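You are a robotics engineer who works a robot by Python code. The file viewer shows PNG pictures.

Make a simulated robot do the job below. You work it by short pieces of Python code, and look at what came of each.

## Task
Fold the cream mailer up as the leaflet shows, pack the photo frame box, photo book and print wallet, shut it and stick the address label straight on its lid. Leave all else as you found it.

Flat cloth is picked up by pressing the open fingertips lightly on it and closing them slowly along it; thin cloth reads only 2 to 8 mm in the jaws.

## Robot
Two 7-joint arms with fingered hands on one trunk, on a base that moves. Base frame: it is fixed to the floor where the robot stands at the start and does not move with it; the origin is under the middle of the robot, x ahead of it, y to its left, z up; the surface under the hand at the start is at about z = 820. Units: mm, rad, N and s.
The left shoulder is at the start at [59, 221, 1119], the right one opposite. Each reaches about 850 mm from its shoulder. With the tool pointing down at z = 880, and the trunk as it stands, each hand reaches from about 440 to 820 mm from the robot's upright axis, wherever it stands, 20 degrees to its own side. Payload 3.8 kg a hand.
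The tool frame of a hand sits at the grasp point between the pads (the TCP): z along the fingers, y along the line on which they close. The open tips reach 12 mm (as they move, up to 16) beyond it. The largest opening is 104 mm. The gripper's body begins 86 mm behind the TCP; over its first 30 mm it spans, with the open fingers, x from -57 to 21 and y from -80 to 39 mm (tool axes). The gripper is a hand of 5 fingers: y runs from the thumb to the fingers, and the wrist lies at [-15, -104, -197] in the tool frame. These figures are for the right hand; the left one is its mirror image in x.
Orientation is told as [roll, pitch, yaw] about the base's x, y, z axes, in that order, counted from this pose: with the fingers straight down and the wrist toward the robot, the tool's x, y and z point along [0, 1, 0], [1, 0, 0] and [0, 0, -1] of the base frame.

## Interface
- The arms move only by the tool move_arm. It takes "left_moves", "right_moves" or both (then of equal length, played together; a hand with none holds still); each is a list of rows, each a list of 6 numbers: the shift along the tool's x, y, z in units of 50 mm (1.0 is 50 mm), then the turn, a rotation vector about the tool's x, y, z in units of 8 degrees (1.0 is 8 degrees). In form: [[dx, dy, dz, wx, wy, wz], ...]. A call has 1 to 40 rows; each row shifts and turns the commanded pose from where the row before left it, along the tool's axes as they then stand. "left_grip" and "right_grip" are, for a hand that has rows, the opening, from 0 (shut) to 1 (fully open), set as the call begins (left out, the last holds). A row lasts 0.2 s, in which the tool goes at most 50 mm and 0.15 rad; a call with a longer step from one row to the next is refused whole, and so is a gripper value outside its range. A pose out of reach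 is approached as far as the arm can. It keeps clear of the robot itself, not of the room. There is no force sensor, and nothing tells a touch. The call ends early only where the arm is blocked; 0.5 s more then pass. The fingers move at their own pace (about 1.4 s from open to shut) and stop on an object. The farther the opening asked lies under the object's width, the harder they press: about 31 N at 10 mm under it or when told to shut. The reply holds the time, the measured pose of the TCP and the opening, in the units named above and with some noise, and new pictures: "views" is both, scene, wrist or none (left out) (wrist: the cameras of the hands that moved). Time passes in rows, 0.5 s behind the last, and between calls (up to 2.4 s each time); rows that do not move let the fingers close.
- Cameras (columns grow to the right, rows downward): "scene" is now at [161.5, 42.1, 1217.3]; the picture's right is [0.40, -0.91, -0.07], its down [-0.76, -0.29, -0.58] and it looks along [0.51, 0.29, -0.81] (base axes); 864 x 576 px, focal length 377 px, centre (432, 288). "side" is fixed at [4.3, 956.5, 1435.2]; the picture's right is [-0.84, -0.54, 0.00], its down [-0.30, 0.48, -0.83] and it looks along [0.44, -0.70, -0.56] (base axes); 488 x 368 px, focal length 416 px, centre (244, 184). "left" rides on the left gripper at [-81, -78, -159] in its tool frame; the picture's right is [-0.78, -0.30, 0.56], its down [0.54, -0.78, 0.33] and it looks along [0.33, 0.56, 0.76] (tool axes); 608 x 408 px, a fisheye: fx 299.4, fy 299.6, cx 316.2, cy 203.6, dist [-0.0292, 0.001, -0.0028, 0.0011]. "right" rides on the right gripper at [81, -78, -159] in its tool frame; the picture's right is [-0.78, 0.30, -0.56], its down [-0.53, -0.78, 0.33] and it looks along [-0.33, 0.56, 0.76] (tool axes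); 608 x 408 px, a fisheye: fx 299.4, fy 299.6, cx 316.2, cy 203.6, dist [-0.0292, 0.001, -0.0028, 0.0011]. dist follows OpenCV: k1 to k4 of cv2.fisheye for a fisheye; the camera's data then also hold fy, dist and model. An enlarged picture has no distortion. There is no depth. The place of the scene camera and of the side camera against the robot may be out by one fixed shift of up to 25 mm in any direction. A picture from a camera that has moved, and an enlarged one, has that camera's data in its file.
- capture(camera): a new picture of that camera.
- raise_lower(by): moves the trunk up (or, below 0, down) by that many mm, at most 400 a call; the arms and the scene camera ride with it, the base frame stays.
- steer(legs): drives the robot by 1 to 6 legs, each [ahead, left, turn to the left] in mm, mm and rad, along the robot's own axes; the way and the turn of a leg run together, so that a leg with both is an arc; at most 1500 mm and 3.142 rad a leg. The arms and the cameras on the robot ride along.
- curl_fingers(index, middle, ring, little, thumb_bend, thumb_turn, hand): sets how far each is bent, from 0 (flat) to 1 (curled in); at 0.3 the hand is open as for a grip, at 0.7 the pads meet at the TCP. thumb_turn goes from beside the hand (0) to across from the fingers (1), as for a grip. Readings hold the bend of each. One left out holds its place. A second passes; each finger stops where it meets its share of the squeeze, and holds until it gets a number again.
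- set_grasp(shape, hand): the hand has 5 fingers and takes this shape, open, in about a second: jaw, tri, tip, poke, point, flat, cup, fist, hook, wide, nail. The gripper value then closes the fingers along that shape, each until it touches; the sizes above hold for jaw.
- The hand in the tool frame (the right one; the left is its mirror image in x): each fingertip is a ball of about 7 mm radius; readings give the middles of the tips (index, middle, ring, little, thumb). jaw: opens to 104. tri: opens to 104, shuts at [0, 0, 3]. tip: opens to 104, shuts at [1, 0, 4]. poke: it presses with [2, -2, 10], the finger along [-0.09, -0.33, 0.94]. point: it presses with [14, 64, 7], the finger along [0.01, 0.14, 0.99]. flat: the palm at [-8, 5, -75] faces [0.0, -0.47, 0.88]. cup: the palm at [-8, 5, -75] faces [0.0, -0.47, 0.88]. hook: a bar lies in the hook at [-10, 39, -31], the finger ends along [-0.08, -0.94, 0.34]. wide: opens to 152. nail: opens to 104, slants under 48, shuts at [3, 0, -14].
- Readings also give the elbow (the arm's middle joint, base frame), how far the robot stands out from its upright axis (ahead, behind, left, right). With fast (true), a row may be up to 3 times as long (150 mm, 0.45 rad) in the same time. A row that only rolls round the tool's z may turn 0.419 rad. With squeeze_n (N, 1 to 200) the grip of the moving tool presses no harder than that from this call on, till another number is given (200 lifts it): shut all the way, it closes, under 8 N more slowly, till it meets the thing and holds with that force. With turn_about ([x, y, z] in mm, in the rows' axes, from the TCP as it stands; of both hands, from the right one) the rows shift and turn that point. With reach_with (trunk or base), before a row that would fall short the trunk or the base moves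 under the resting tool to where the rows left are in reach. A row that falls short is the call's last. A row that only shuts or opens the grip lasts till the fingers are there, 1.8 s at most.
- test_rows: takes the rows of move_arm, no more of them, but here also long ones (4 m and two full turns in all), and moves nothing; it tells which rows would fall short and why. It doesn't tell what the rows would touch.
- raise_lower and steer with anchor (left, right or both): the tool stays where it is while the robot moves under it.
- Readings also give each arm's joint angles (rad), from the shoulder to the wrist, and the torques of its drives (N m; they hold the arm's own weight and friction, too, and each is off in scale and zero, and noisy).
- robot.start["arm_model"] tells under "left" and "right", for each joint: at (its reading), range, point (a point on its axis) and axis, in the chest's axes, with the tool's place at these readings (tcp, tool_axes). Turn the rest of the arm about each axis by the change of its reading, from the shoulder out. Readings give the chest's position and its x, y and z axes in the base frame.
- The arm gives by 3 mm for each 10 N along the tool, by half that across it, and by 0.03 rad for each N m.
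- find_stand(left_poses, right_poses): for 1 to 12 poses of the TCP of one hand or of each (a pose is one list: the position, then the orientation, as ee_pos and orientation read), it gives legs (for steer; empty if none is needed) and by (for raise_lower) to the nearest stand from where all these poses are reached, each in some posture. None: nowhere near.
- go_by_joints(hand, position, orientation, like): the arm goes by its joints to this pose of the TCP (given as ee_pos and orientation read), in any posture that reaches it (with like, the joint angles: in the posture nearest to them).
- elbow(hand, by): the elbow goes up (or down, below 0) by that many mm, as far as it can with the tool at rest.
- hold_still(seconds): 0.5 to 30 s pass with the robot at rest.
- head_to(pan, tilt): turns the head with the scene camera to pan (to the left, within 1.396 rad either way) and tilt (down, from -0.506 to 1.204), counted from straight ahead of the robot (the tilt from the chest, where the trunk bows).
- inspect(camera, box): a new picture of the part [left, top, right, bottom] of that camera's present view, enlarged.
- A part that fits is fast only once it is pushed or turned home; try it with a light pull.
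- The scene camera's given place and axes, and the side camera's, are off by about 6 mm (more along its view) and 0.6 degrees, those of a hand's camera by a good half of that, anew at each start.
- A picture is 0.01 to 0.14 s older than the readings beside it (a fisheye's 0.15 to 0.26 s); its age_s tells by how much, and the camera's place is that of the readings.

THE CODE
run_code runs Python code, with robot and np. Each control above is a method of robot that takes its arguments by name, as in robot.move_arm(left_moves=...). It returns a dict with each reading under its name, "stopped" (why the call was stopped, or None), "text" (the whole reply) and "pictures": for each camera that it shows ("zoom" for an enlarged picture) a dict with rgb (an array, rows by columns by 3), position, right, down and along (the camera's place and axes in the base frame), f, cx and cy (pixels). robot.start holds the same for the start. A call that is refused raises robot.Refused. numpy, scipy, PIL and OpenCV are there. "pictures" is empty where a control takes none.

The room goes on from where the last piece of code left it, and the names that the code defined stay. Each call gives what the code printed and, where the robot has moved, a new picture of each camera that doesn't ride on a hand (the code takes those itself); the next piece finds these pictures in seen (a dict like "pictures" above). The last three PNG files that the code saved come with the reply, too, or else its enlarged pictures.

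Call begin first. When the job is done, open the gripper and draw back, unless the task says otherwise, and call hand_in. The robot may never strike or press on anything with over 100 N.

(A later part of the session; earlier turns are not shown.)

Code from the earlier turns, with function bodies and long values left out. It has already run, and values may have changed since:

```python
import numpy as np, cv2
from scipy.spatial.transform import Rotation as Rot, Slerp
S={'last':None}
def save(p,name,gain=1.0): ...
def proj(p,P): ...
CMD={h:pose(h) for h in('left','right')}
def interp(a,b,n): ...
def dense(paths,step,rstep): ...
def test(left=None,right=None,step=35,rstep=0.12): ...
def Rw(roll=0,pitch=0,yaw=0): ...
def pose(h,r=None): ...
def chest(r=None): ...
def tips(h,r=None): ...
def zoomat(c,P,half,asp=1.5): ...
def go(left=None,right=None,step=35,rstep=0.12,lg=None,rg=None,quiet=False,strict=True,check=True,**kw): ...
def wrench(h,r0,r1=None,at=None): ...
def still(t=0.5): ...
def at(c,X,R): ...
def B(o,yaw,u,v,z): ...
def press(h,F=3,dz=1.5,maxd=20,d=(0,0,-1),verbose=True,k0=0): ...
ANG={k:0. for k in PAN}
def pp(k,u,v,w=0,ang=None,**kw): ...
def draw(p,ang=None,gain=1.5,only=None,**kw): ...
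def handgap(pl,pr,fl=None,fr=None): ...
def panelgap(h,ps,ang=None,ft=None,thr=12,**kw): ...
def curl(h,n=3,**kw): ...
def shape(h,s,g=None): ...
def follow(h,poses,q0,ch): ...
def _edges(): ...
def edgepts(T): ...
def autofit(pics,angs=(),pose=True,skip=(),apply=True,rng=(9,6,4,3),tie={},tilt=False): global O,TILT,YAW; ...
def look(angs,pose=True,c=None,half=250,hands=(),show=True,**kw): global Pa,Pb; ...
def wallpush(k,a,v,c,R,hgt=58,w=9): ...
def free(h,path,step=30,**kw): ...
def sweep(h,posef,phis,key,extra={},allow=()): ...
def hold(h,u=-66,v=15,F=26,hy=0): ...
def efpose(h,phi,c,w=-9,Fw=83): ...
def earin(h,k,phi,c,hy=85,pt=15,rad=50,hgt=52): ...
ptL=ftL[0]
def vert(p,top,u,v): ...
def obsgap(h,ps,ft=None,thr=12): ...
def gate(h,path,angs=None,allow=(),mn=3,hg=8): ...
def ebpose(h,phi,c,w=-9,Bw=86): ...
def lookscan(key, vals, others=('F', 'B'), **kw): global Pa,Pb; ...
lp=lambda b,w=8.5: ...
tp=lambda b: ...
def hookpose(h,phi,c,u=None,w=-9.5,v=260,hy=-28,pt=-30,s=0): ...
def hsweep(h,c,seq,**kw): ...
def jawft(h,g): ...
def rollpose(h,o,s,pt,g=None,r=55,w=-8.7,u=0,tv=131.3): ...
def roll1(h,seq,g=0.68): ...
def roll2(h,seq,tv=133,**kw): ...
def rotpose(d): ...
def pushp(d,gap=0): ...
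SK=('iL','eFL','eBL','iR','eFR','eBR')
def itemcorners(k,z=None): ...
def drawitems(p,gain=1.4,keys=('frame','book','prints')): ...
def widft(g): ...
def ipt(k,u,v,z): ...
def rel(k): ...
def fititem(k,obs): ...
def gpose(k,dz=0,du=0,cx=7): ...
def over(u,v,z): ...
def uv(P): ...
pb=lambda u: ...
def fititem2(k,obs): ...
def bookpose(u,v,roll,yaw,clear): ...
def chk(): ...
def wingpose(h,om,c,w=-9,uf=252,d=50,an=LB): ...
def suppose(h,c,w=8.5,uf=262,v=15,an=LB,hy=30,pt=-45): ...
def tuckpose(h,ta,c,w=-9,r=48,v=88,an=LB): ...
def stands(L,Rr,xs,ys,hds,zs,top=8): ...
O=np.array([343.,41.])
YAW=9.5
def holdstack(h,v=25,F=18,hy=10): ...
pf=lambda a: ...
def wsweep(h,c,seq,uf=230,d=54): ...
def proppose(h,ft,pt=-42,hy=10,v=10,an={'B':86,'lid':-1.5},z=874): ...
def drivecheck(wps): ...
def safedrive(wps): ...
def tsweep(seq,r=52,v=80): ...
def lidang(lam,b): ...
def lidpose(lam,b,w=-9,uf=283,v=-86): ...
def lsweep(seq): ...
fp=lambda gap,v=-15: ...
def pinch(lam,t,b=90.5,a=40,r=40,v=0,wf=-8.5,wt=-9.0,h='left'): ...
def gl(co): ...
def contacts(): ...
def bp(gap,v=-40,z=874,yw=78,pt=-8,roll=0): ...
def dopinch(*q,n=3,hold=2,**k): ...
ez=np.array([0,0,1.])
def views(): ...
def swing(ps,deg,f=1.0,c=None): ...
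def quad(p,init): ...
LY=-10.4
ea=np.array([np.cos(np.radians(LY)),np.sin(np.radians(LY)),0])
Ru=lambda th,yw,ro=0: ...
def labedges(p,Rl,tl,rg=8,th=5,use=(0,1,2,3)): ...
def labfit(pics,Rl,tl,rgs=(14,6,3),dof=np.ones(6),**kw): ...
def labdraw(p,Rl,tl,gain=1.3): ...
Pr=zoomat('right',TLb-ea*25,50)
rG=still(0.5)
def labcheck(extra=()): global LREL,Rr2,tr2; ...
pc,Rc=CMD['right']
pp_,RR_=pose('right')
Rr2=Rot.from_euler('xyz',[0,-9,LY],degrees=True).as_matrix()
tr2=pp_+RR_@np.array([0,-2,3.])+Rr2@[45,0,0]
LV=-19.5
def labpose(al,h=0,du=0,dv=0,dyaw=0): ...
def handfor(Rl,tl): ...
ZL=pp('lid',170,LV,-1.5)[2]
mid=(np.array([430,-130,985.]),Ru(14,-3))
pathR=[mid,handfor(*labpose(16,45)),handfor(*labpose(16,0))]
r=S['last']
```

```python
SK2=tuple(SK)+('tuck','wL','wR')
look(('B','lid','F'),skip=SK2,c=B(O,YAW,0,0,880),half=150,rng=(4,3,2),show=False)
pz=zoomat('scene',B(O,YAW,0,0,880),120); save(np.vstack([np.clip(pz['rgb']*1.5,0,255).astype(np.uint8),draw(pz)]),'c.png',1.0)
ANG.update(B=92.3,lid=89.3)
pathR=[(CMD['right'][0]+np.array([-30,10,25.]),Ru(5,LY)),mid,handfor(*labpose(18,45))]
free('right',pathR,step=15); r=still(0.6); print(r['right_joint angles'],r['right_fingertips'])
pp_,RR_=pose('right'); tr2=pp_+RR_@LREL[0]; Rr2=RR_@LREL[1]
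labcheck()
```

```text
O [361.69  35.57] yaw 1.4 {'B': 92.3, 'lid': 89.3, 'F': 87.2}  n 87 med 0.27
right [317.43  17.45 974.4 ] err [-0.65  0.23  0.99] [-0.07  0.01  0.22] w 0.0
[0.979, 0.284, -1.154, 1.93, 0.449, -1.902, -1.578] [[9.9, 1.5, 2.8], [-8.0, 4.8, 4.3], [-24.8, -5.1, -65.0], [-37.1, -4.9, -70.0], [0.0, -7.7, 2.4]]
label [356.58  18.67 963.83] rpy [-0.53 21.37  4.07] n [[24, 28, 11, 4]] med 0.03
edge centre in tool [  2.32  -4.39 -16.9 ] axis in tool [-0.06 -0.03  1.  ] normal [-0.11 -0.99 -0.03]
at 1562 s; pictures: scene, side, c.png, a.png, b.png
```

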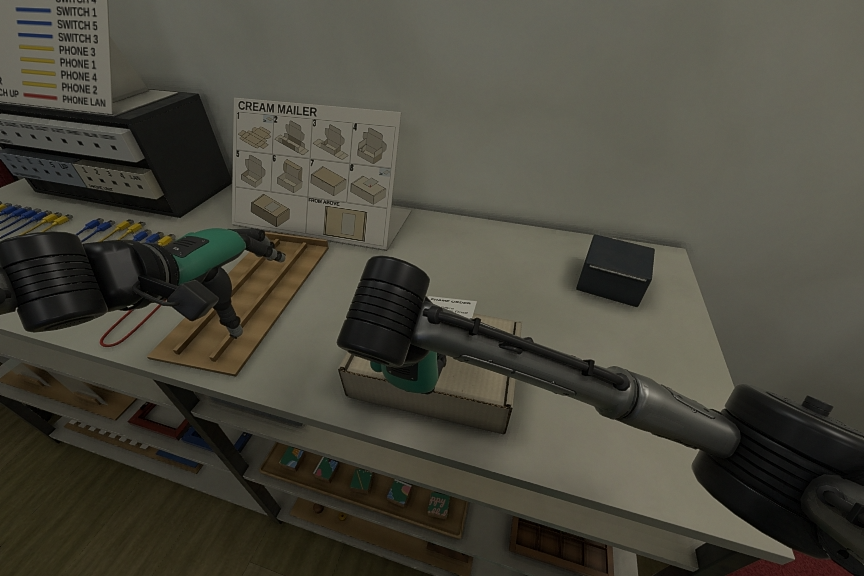

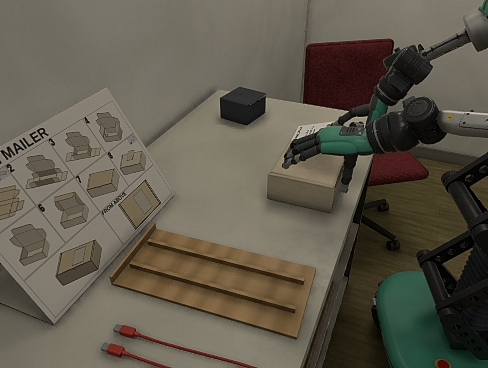

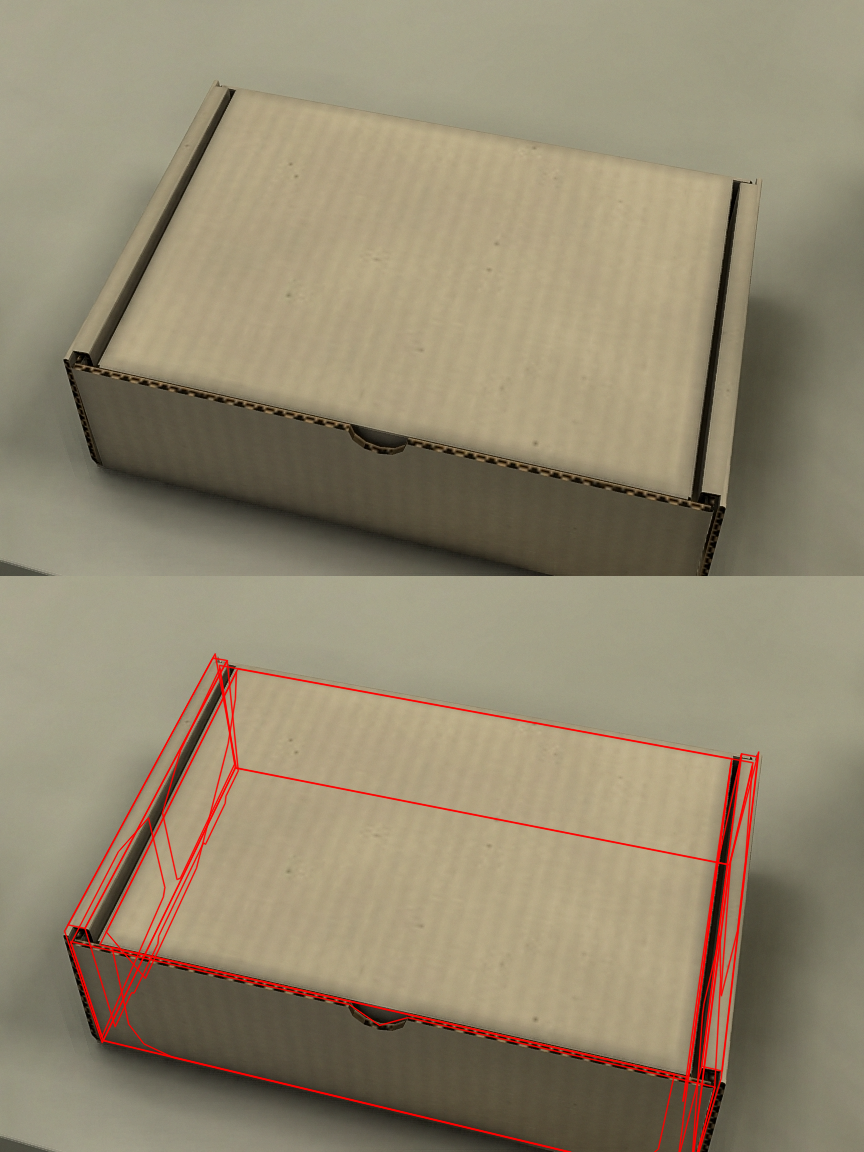

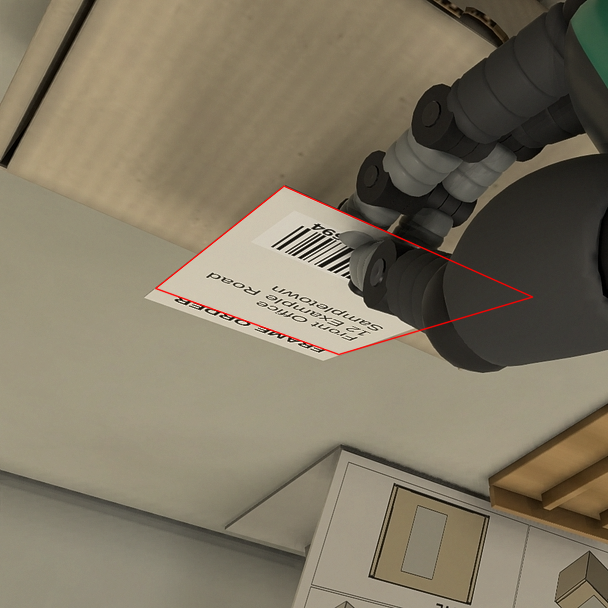

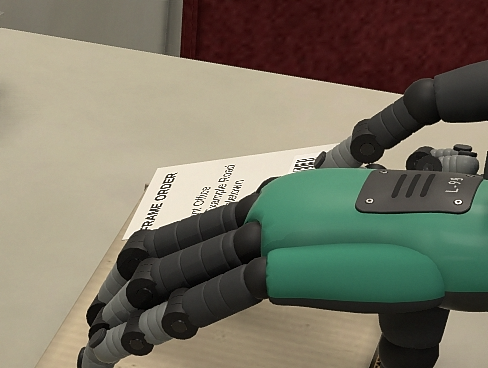

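```python
def labauto(show=True):
    global Rr2,tr2,LREL,Pr
    pp_,RR_=pose('right'); ft=np.array(S['last']['right_fingertips'])
    Pr=zoomat('right',pp_+RR_@[0,0,40],60); best=None
    import io,contextlib
    for dp in(-4,0,4,8):
        ro=np.degrees(np.arctan2(ft[0,1]-ft[1,1],ft[0,0]-ft[1,0]))
        Rrel=np.array([[0,-1,0],[0,0,-1],[1,0,0.]])@Rot.from_euler('xyz',[ro,-5-dp,1],degrees=True).as_matrix()
        Rl=RR_@Rrel; tl=pp_+RR_@np.array([2.3,-1,3.])+Rl@[46,0,0]
        with contextlib.redirect_stdout(io.StringIO()): Rl,tl=labfit([Pr],Rl,tl,rgs=(12,5,3))
        e=RR_.T@(tl+Rl@[-46,0,0]-pp_); sc=np.linalg.norm(e-[2.3,-1,3])
        if best is None or sc<best[0]: best=(sc,Rl,tl)
    Rr2,tr2=labfit([Pr],best[1],best[2],rgs=(3,)); LREL=(RR_.T@(tr2-pp_),RR_.T@Rr2)
    print('  sc',round(best[0],1),'edge in tool',RR_.T@(tr2+Rr2@[-57,0,0]-pp_),'axis',np.round(LREL[1][:,0],3),'normal',np.round(LREL[1][:,2],3),ft[[0,1,4]].tolist(),'t',S['last']['clock'])
    if show: save(labdraw(Pr,Rr2,tr2),'a.png',1.0)
labauto(); still(2); labauto()
```

```text
label [363.93  19.47 959.9 ] rpy [-1.92 18.12  2.11] n [[28, 28, 12, 7]] med 0.01
  sc 2.5 edge in tool [ 0.16 -0.23 -8.46] axis [-0.03 -0.09  1.  ] normal [-0.12 -0.99 -0.09] [[9.9, 1.5, 2.8], [-8.0, 4.8, 4.3], [0.0, -7.7, 2.4]] t 1562.3
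label [364.28  18.94 959.74] rpy [-4.12 18.15  1.92] n [[28, 28, 11, 8]] med 0.0
  sc 2.1 edge in tool [ 0.5  -0.23 -8.17] axis [-0.03 -0.09  1.  ] normal [-0.16 -0.98 -0.09] [[10.3, 2.5, 4.2], [-8.0, 4.8, 4.3], [0.5, -6.4, 3.1]] t 1564.3
at 1564 s; pictures: scene, side, a.png
```

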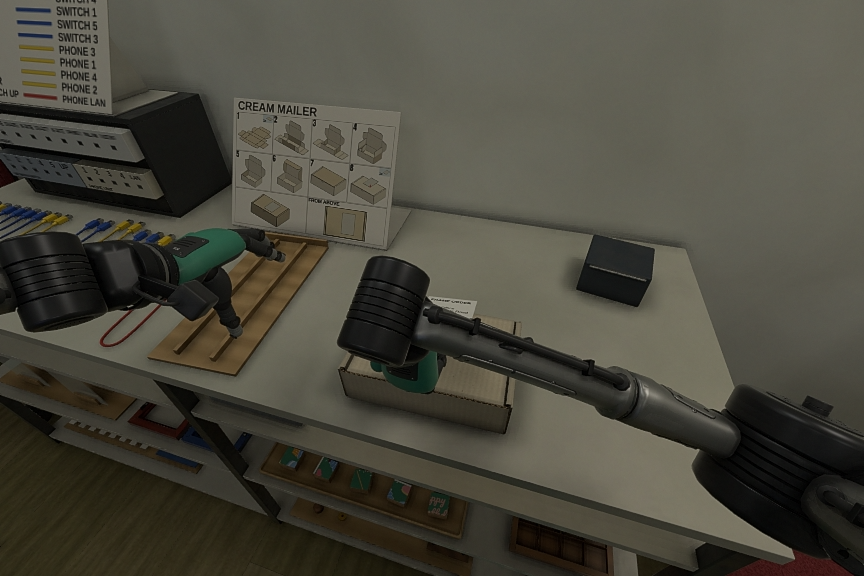

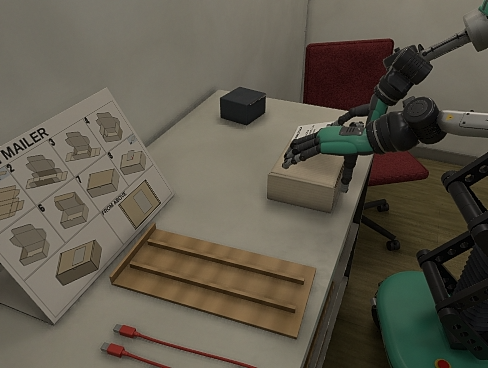

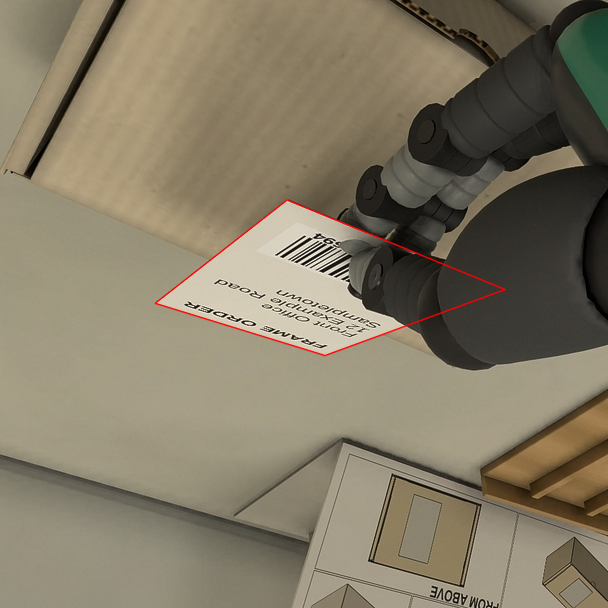

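```python
ps=handfor(*labpose(18,12)); print(panelgap('right',ps,thr=15))
go(right=[ps],step=10); still(0.5); labauto()
ftP=np.array([[-14.3,62.6,0.1],[10.0,-7.3,-56.9],[24.8,-10.0,-62.3],[36.8,-10.3,-67.5],[-16.6,31.3,-27.3]])
def lp(u,v,h,yw=-65,pt=-14): return at(ptL,B(O,YAW,u,v,ZL+7.5+h),Rw(0,pt,YAW+yw))
r=S['last']
for yw,pt in((-50,-14),(-65,-14),(-75,-14),(-65,-25),(-75,-25)):
    q=lp(50,LV,3,yw,pt); f=follow('left',interp(CMD['left'],q,5),r['left_joint angles'],chest(r))[-1]
    print(yw,pt,f[0],round(f[1],2),f[2][3],round(handgap(q,handfor(*labpose(18,0)),ftP)),panelgap('left',q,None,ftP,thr=15))
```

```text
{}
right [317.35  15.84 941.2 ] err [-0.88  0.44  1.51] [-0.16 -0.28  0.4 ] w 0.0
label [363.88  16.16 925.93] rpy [-0.21 17.96  1.61] n [[28, 28, 11, 7]] med 0.01
  sc 1.5 edge in tool [ 1.27  0.73 -8.09] axis [-0.02 -0.08  1.  ] normal [-0.16 -0.98 -0.09] [[10.3, 2.5, 4.2], [-8.0, 4.8, 4.3], [0.5, -6.4, 3.1]] t 1565.9
-50 -14 True 0.02 1.428348713117353 27 {'lid': (2.1, [-14, 63, 0])}
-65 -14 True 0.02 1.1082866642153624 55 {'lid': (2.1, [-14, 63, 0])}
-75 -14 True 0.04 0.8015907960372674 65 {'lid': (2.1, [-14, 63, 0])}
-65 -25 True 0.02 1.04557058066009 57 {'lid': (2.1, [-14, 63, 0])}
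-75 -25 True 0.02 0.6619362697027582 67 {'B': (11.9, [27, 13, -36]), 'lid': (2.1, [-14, 63, 0])}
at 1566 s; pictures: scene, side, a.png
```

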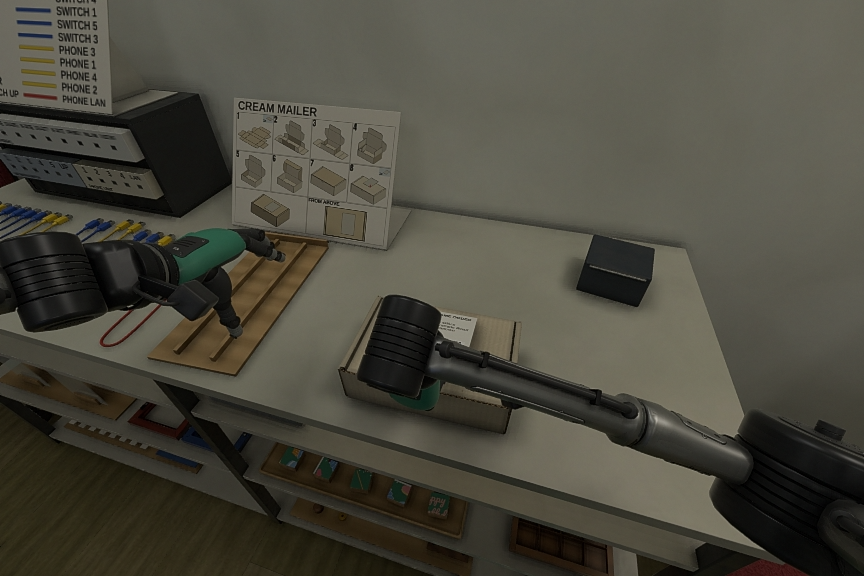

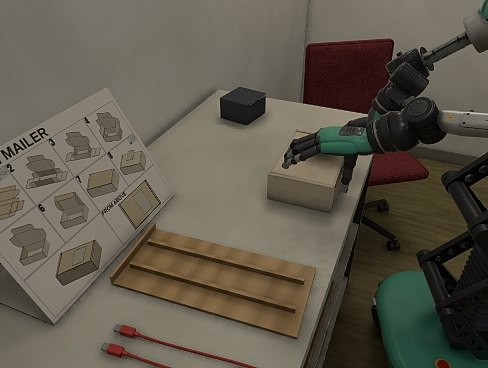

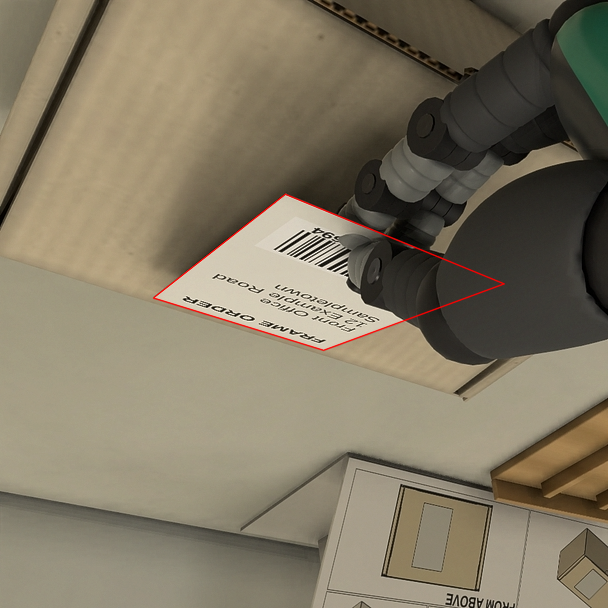

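```python
shape('left','point')
pathL=[lp(20,150,95,-35,-18),lp(48,40,60,-58,-14),lp(50,LV,32,-60,-14)]
print(test(left=pathL)[:200])
free('left',pathL,step=25); still(0.5); print(S['last']['left_joint angles'])
labauto(show=False)
Pw=zoomat('right',B(O,YAW,10,-20,895),120); Pl=zoomat('left',B(O,YAW,0,-10,895),120)
def top(p,z,s=3):
    U,V=np.meshgrid(np.arange(100,-100,-1/s),np.arange(140,-140,-1/s),indexing='ij'); c,sn=np.cos(np.radians(YAW)),np.sin(np.radians(YAW))
    X=np.stack([O[0]+c*U-sn*V,O[1]+sn*U+c*V,z+(U-60)*0.028],-1); q=(proj(p,X)-0.5).astype(np.float32)
    im=cv2.remap(p['rgb'],q[...,0],q[...,1],cv2.INTER_LINEAR); return np.clip(im*1.3,0,255).astype(np.uint8)
def marks(im,s=3):
    f=lambda u,v:(int(round((140-v)*s)),int(round((100-u)*s)))
    im=im.copy(); cv2.rectangle(im,f(77.6,113.5),f(-79,-113.5),(0,0,255),1); cv2.rectangle(im,f(57,LV+38),f(-57,LV-38),(255,0,0),1); return im
save(marks(top(Pw,ZL)),'a.png',1.0); save(marks(top(Pl,ZL)),'b.png',1.0); save(labdraw(Pl,Rr2,tr2),'c.png',1.0)
```

```text
left point [0.29, 1.0, 1.0, 1.0, 0.98, 0.87] [[-13.1, 62.0, 0.0], [10.1, -6.6, -56.9], [24.8, -9.9, -62.6], [37.5, -9.5, -67.3], [-18.1, 30.7, -27.5]]
every row is in reach
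left fingertips at the last pose, as now bent (base frame): [[403.0, 88.0, 932.0], [368.0, 165.0, 971.0], [377.0, 178.0, 976.0], [385.0, 187.0, 979.0], [376.0, 113.0, 951.0]]
left [392.69  77.58 917.2 ] err [ 1.01  1.42 -1.5 ] [0.12 0.27 0.2 ] w 0.2
[1.497, 0.55, -1.738, 1.272, 2.307, -0.668, -1.075]
label [366.2   11.47 930.38] rpy [-3.23 12.57 -2.53] n [[0, 22, 13, 0]] med 0.01
  sc 0.8 edge in tool [ 2.04  1.05 -7.01] axis [ 0.03 -0.19  0.98] normal [-0.19 -0.96 -0.18] [[10.7, 1.7, 3.1], [-8.0, 4.8, 4.3], [1.6, -7.4, 3.0]] t 1572.2
at 1572 s; pictures: scene, side, a.png, b.png, c.png
```

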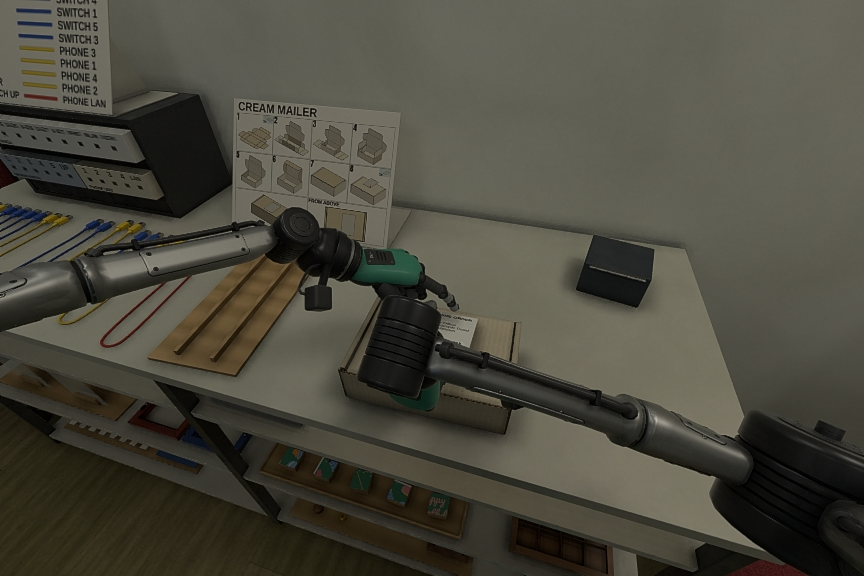

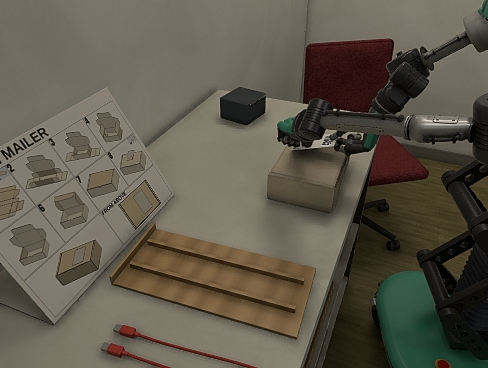

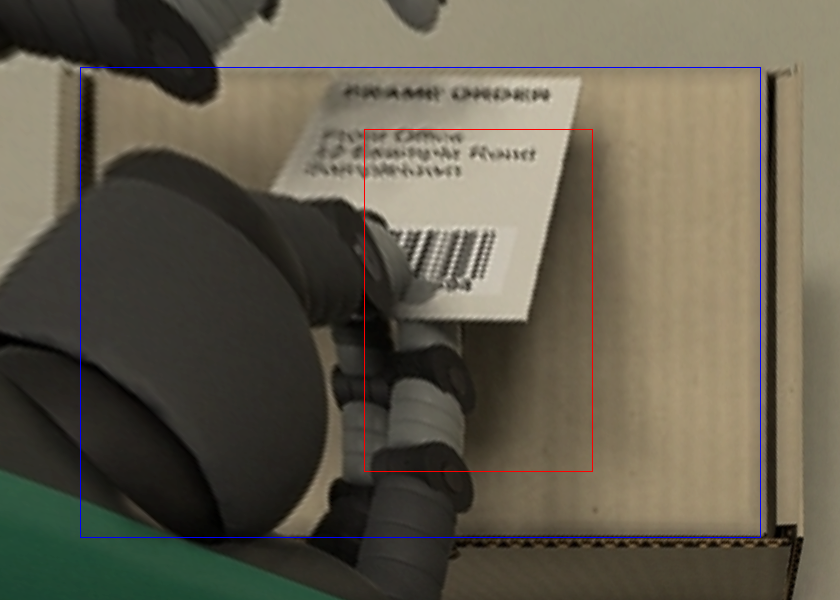

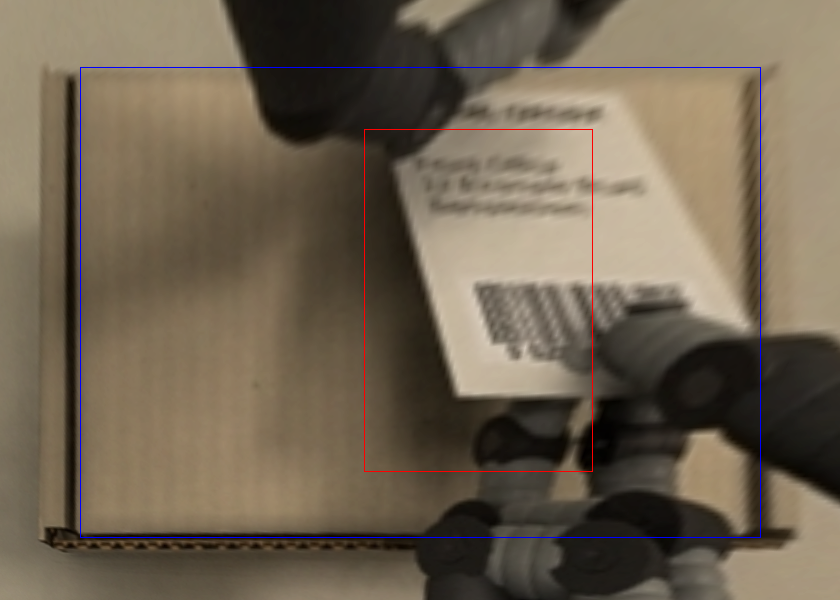

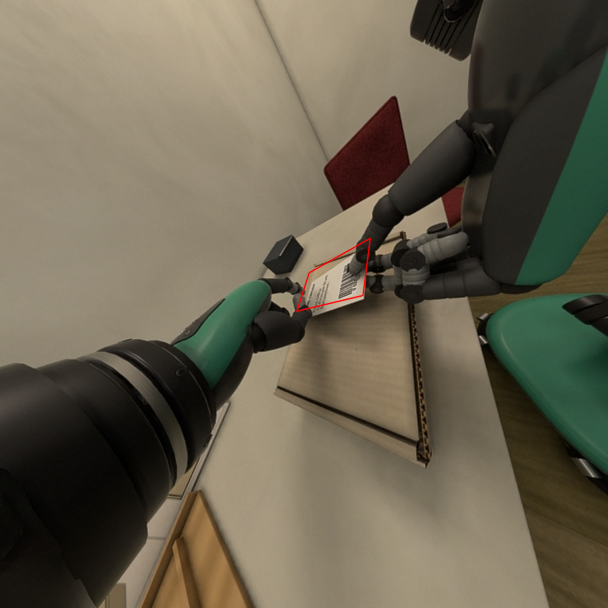

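```python
Rr2=Rot.from_euler('xyz',[-1,17.96,1.61],degrees=True).as_matrix(); tr2=np.array([363.88,16.16,925.93])
def labtrack(pred=False):
    global Rr2,tr2,LREL,Pr
    pp_,RR_=pose('right')
    if pred: tr2=pp_+RR_@LREL[0]; Rr2=RR_@LREL[1]
    Pr=zoomat('right',tr2-Rr2[:,0]*5,60)
    Rr2,tr2=labfit([Pr],Rr2,tr2,rgs=(7,4,3),th=4); LREL=(RR_.T@(tr2-pp_),RR_.T@Rr2)
    print('  edge in tool',RR_.T@(tr2+Rr2@[-57,0,0]-pp_),'far corners',uv(tr2+Rr2@[57,38,0]),uv(tr2+Rr2@[57,-38,0]),'YAW',round(YAW,2))
    save(labdraw(Pr,Rr2,tr2),'a.png',1.0)
labtrack()
Pl=zoomat('left',tr2,55); labfit([Pl],Rr2,tr2,rgs=(12,5,3)); save(labdraw(Pl,Rr2,tr2),'b.png',1.0)
```

```text
label [373.11  18.88 918.39] rpy [-0.24 16.45  0.09] n [[27, 28, 6, 4]] med 0.01
  edge in tool [-1.95  6.24  3.49] far corners [ 66.5  19.7 902.1] [ 64.8 -56.2 902.4] YAW 1.43
label [364.22  21.09 926.5 ] rpy [ 0.43 18.06  0.92] n [[11, 19, 16, 19]] med 0.01
at 1572 s; pictures: a.png, b.png
```

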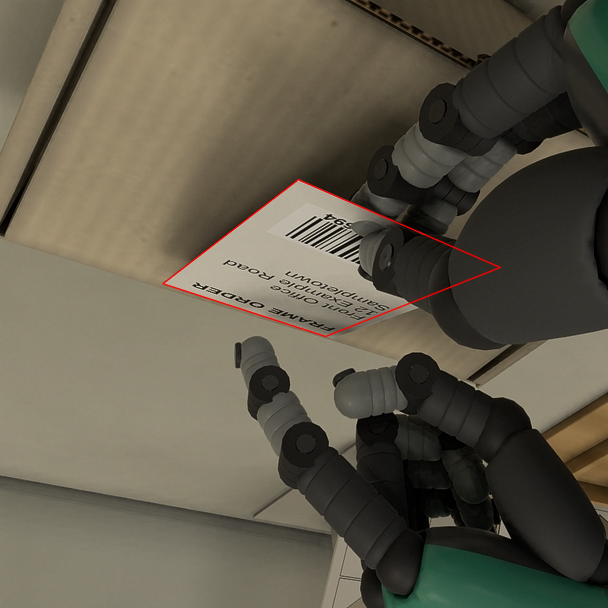

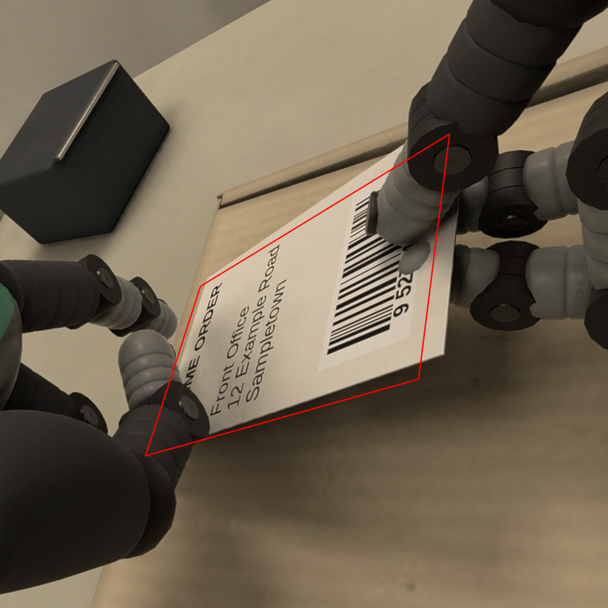

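```python
pc,Rc=CMD['right']; eu=np.array([np.cos(np.radians(YAW)),np.sin(np.radians(YAW)),0]); ev=np.cross(ez,eu)
Rl3=Rot.from_euler('xyz',[0.43,18.06,0.92],degrees=True).as_matrix(); tl3=np.array([364.22,21.09,926.5])
def lefttrack(d=np.zeros(3),fn='b.png'):
    global Rl3,tl3
    Pl=zoomat('left',tl3+d,55); Rl3,tl3=labfit([Pl],Rl3,tl3+d,rgs=(8,4,3)); save(labdraw(Pl,Rl3,tl3),fn,1.0)
    print('  far corners',uv(tl3+Rl3@[57,38,0]),uv(tl3+Rl3@[57,-38,0]))
d=-2.5*ev-9*ez
go(right=[(pc+d,Rc)],step=4); still(0.5); lefttrack(d)
for i in range(2):
    d=-2.5*ez; go(right=[(CMD['right'][0]+d,Rc)],step=2,quiet=True); still(0.5); print(pose('right')[0]); lefttrack(d)
Pr=zoomat('right',tl3,60); save(Pr['rgb'],'a.png',1.3)
save(zoomat('side',tl3,70)['rgb'],'c.png',1.4)
```

```text
right [317.82  13.83 931.5 ] err [-0.47  0.93  0.81] [-0.18 -0.28  0.4 ] w 0.0
label [364.44  19.03 916.6 ] rpy [ 0.23 17.98  0.96] n [[13, 19, 16, 23]] med 0.0
  far corners [ 56.9  20.9 899.1] [ 56.2 -55.1 898.9]
[318.2   14.27 928.2 ]
label [365.13  18.65 914.4 ] rpy [ 0.22 18.    0.94] n [[13, 20, 16, 23]] med 0.01
  far corners [ 57.6  20.5 896.9] [ 56.8 -55.5 896.6]
[317.65  12.84 926.8 ]
label [365.36  17.72 912.23] rpy [ 0.11 17.37  1.02] n [[13, 20, 16, 23]] med 0.01
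  far corners [ 57.9  19.7 895.3] [ 57.3 -56.3 895.1]
at 1576 s; pictures: scene, side, b.png, a.png, c.png
```

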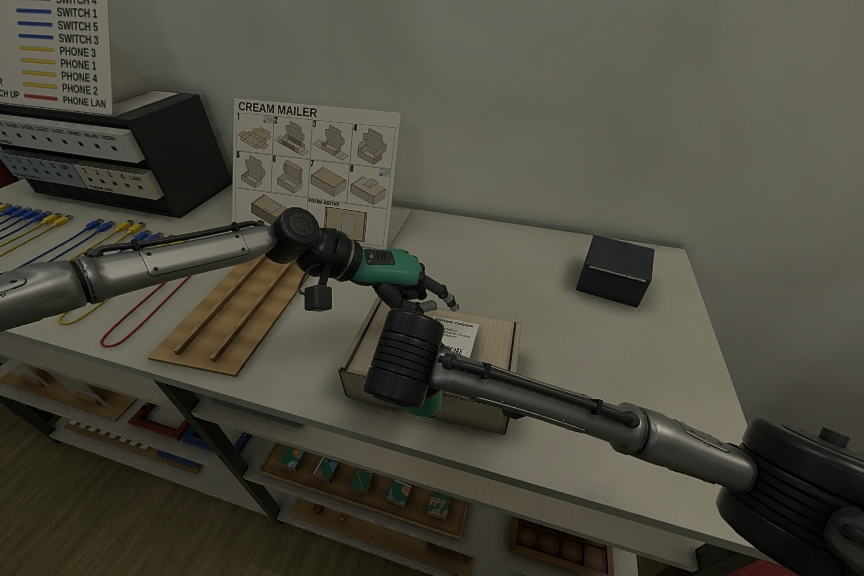

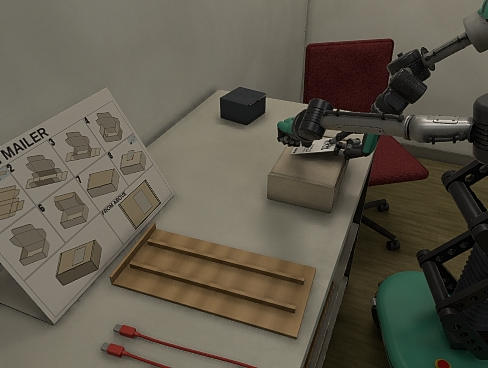

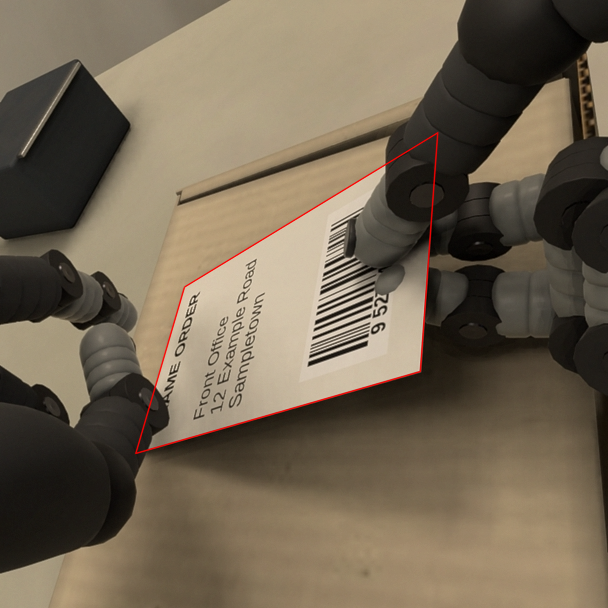

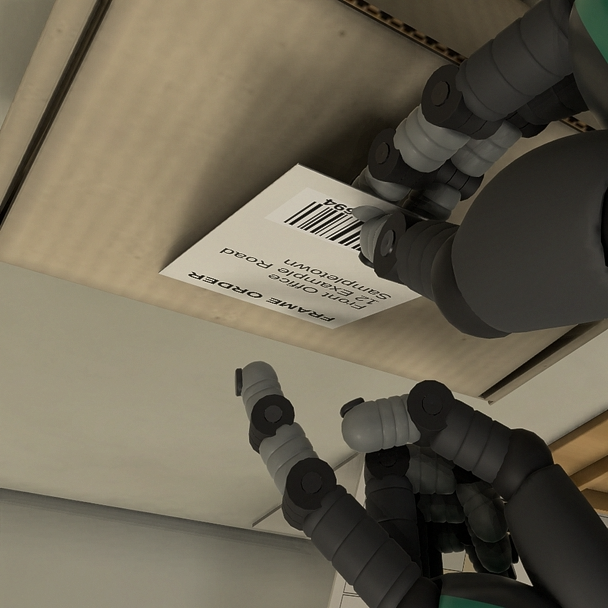

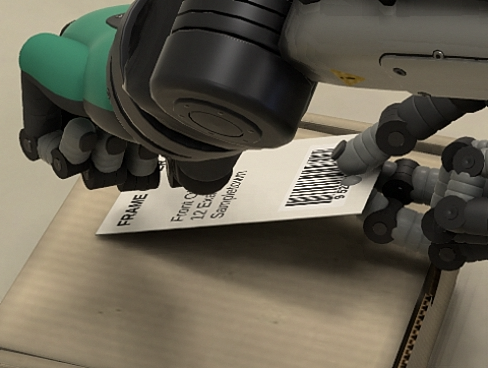

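```python
print(uv(tips('left')[0]))
go(left=[lp(49,LV,8,-60,-14)],step=8); still(0.5); print(uv(tips('left')[0]),uv(tips('left')[4]))
press('left',F=3.0,dz=1.2,maxd=13)
print(uv(tips('left')[0]),S['last']['left_bend'])
lefttrack()
Pr=zoomat('right',tl3,60); save(Pr['rgb'],'a.png',1.3)
```

```text
[ 51.1 -18.6 932.2]
left [391.09  77.75 892.6 ] err [ 0.42  1.62 -2.1 ] [0.18 0.18 0.23] w 0.2
[ 49.2 -18.6 907.7] [ 26.5  12.1 926.7]
left 1.2 tip [411.37  18.29 907.62] F [-0.32  0.17  0.16]
left 2.4 tip [412.36  18.85 906.04] F [-0.62  0.71  0.43]
left 3.6 tip [411.84  17.85 903.21] F [-0.68  0.79  1.28]
left 4.8 tip [411.33  18.32 903.46] F [-0.41  0.89  1.83]
left 6.0 tip [411.45  18.4  903.26] F [-0.67  0.84  2.62]
left 7.2 tip [412.11  17.08 904.86] F [0.69 0.58 2.32]
left 8.4 tip [411.74  18.4  904.52] F [ 0.95 -0.1   2.72]
left 9.6 tip [412.67  16.96 904.06] F [1.31 0.52 4.16]
[ 50.5 -19.9 904.1] [0.28, 1.0, 1.0, 1.0, 0.98, 0.87]
label [364.26  18.64 912.45] rpy [-0.06 17.47  0.73] n [[6, 18, 17, 14]] med 0.01
  far corners [ 57.   20.3 895.3] [ 56.1 -55.7 895.4]
at 1582 s; pictures: scene, side, b.png, a.png
```

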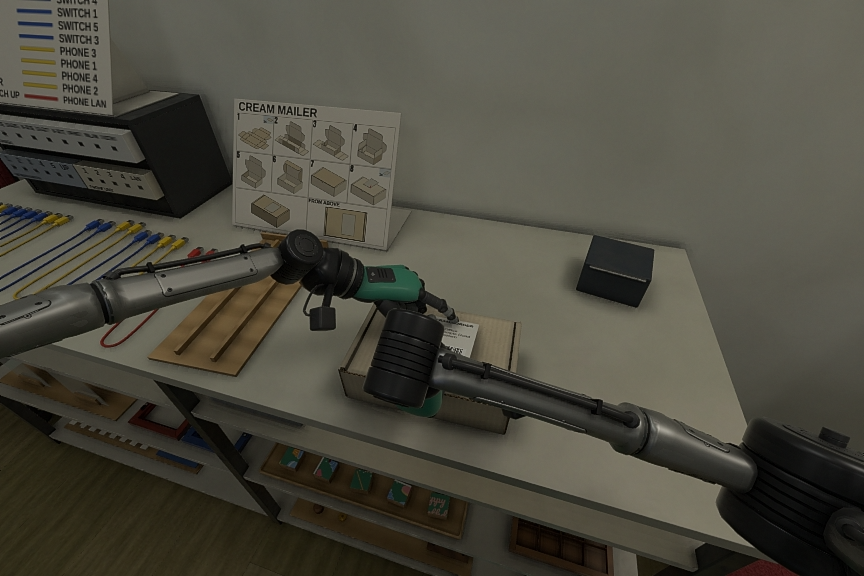

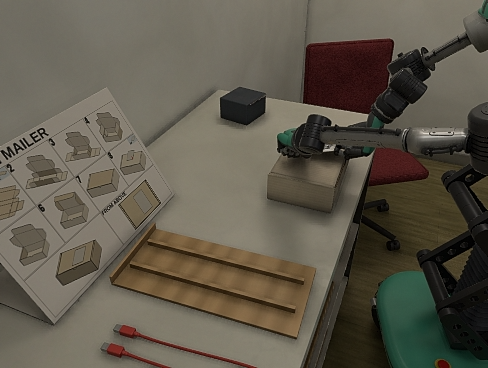

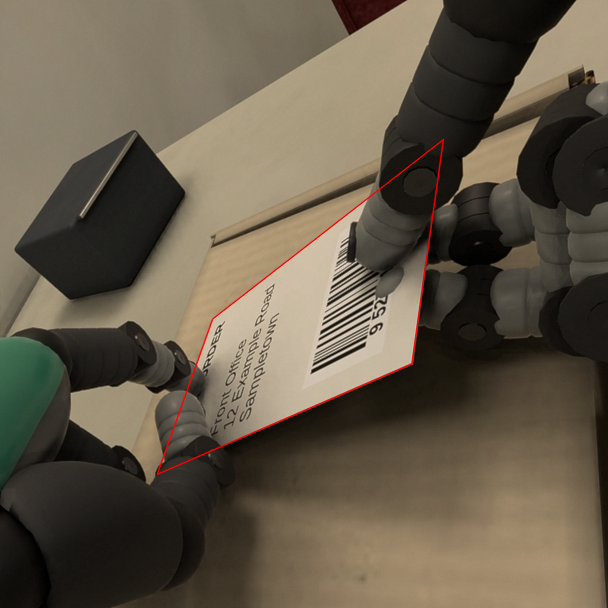

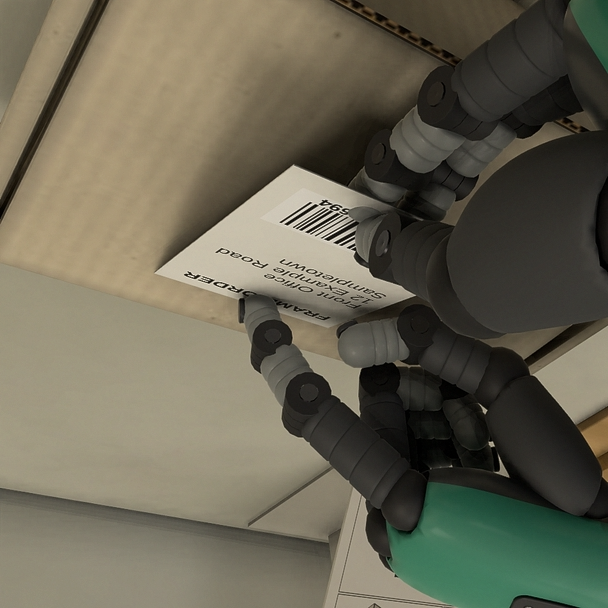

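```python
curl('right',thumb_bend=0.55)
lefttrack()
pc,Rc=CMD['right']
go(right=[(pc-9*eu-1.0*ez,Rc)],step=1.5); still(0.5); print(S['last']['right_fingertips'])
lefttrack(fn='c.png')
Pr=zoomat('right',tl3,60); save(Pr['rgb'],'a.png',1.3)
```

```text
right [0.7, 0.7, 1.0, 1.0, 0.58, 1.0] [[9.9, 1.6, 4.0], [-8.0, 4.8, 4.3], [-24.8, -5.1, -65.0], [-36.3, -5.5, -70.3], [0.1, -26.4, 2.8]]
label [365.3   17.41 912.42] rpy [-0.19 18.07  1.  ] n [[5, 23, 25, 14]] med 0.01
  far corners [ 57.6  19.3 894.6] [ 57.1 -56.6 894.9]
right [309.1   12.69 926.5 ] err [-0.19  0.01  1.81] [-0.16 -0.28  0.4 ] w 15.1
[[9.9, 1.6, 4.0], [-8.0, 4.8, 4.3], [-24.8, -5.1, -65.0], [-36.3, -5.5, -70.3], [0.1, -25.6, 2.1]]
label [365.16  15.49 910.84] rpy [-0.65 16.52  0.9 ] n [[6, 21, 0, 15]] med 0.02
  far corners [ 57.8  17.3 894.2] [ 57.4 -58.7 895. ]
at 1586 s; pictures: scene, side, b.png, c.png, a.png
```

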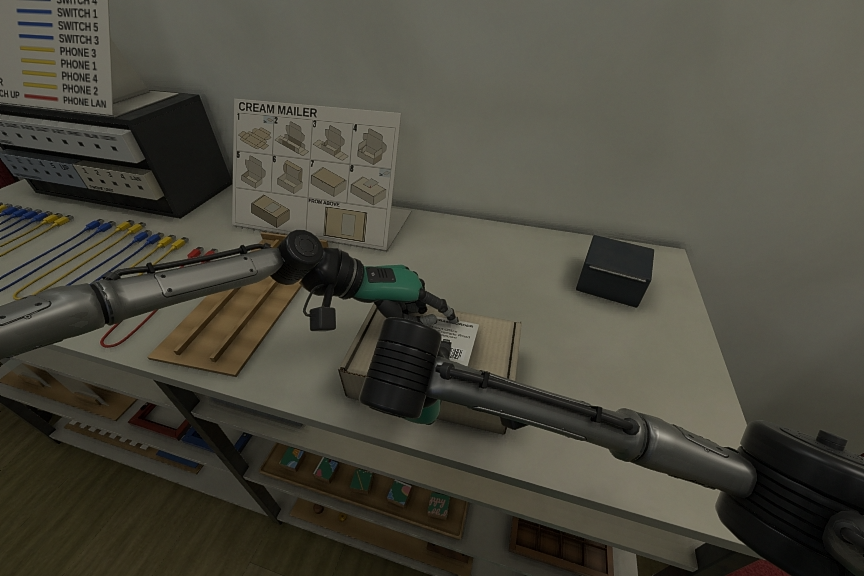

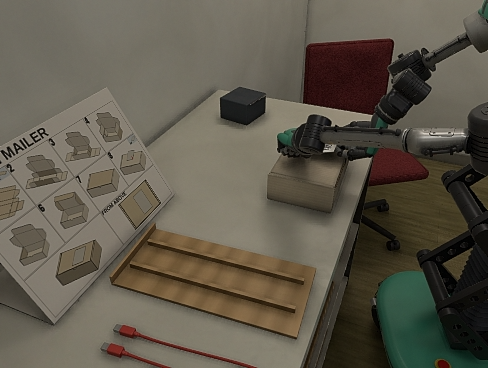

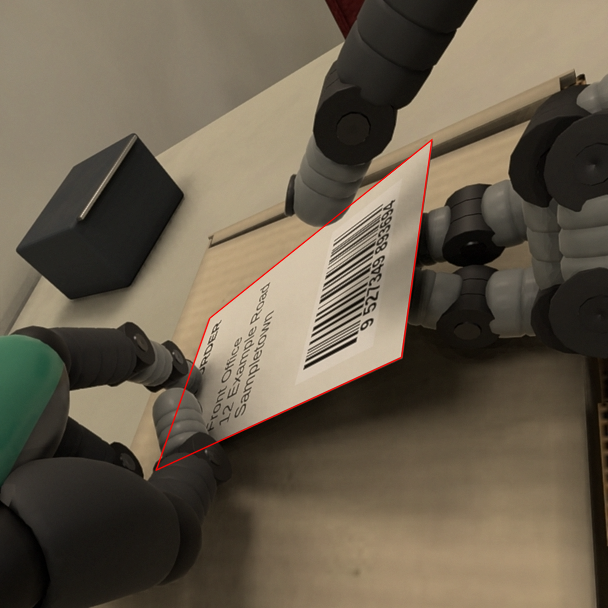

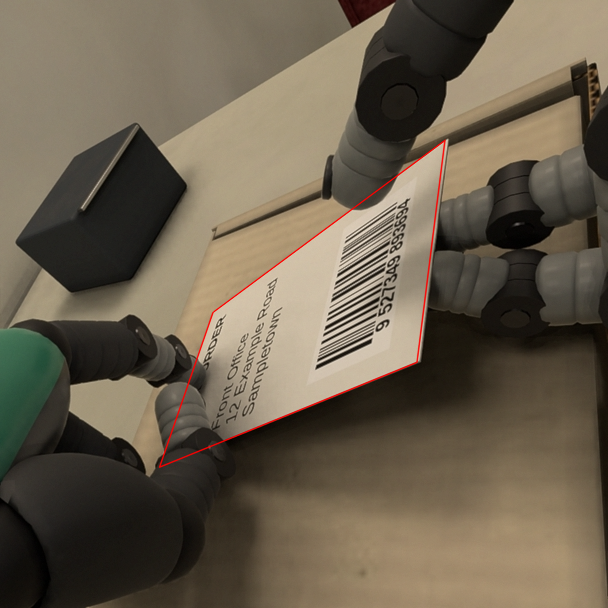

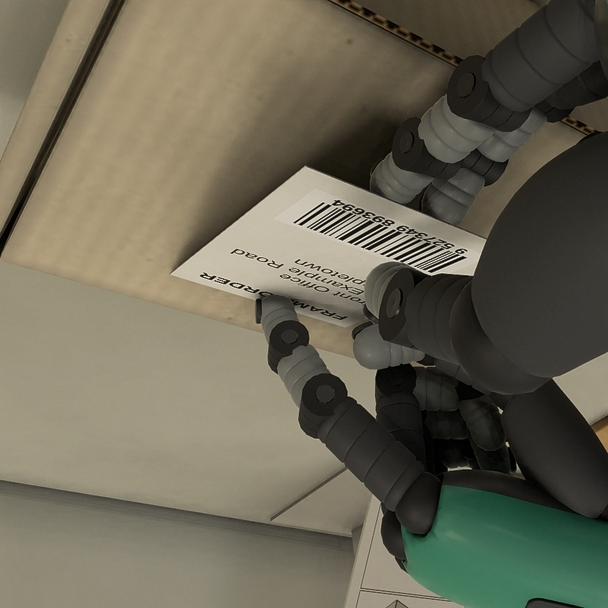

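```python
pc,Rc=CMD['right']
go(right=[(pc-14*eu-1.0*ez,Rc)],step=1.5); still(0.5)
go(right=[(pc-30*eu+12*ez,Rc)],step=6); still(0.5)
Rl3,tl3=labpose(-1.5); lefttrack()
Pw=zoomat('right',B(O,YAW,10,-20,895),110); save(marks(top(Pw,ZL)),'a.png',1.0)
save(zoomat('right',tl3,60)['rgb'],'c.png',1.3)
```

```text
right [295.27  11.31 925.1 ] err [-0.03 -1.02  1.41] [-0.16 -0.28  0.4 ] w 15.3
right [278.3   11.18 937.1 ] err [-1.   -0.75  0.41] [-0.16 -0.28  0.4 ] w 15.5
label [362.17  17.32 893.42] rpy [-0.16 -2.04  1.62] n [[6, 28, 28, 18]] med 0.01
  far corners [ 56.9  19.9 895.3] [ 57.1 -56.1 895.6]
at 1590 s; pictures: scene, side, b.png, a.png, c.png
```

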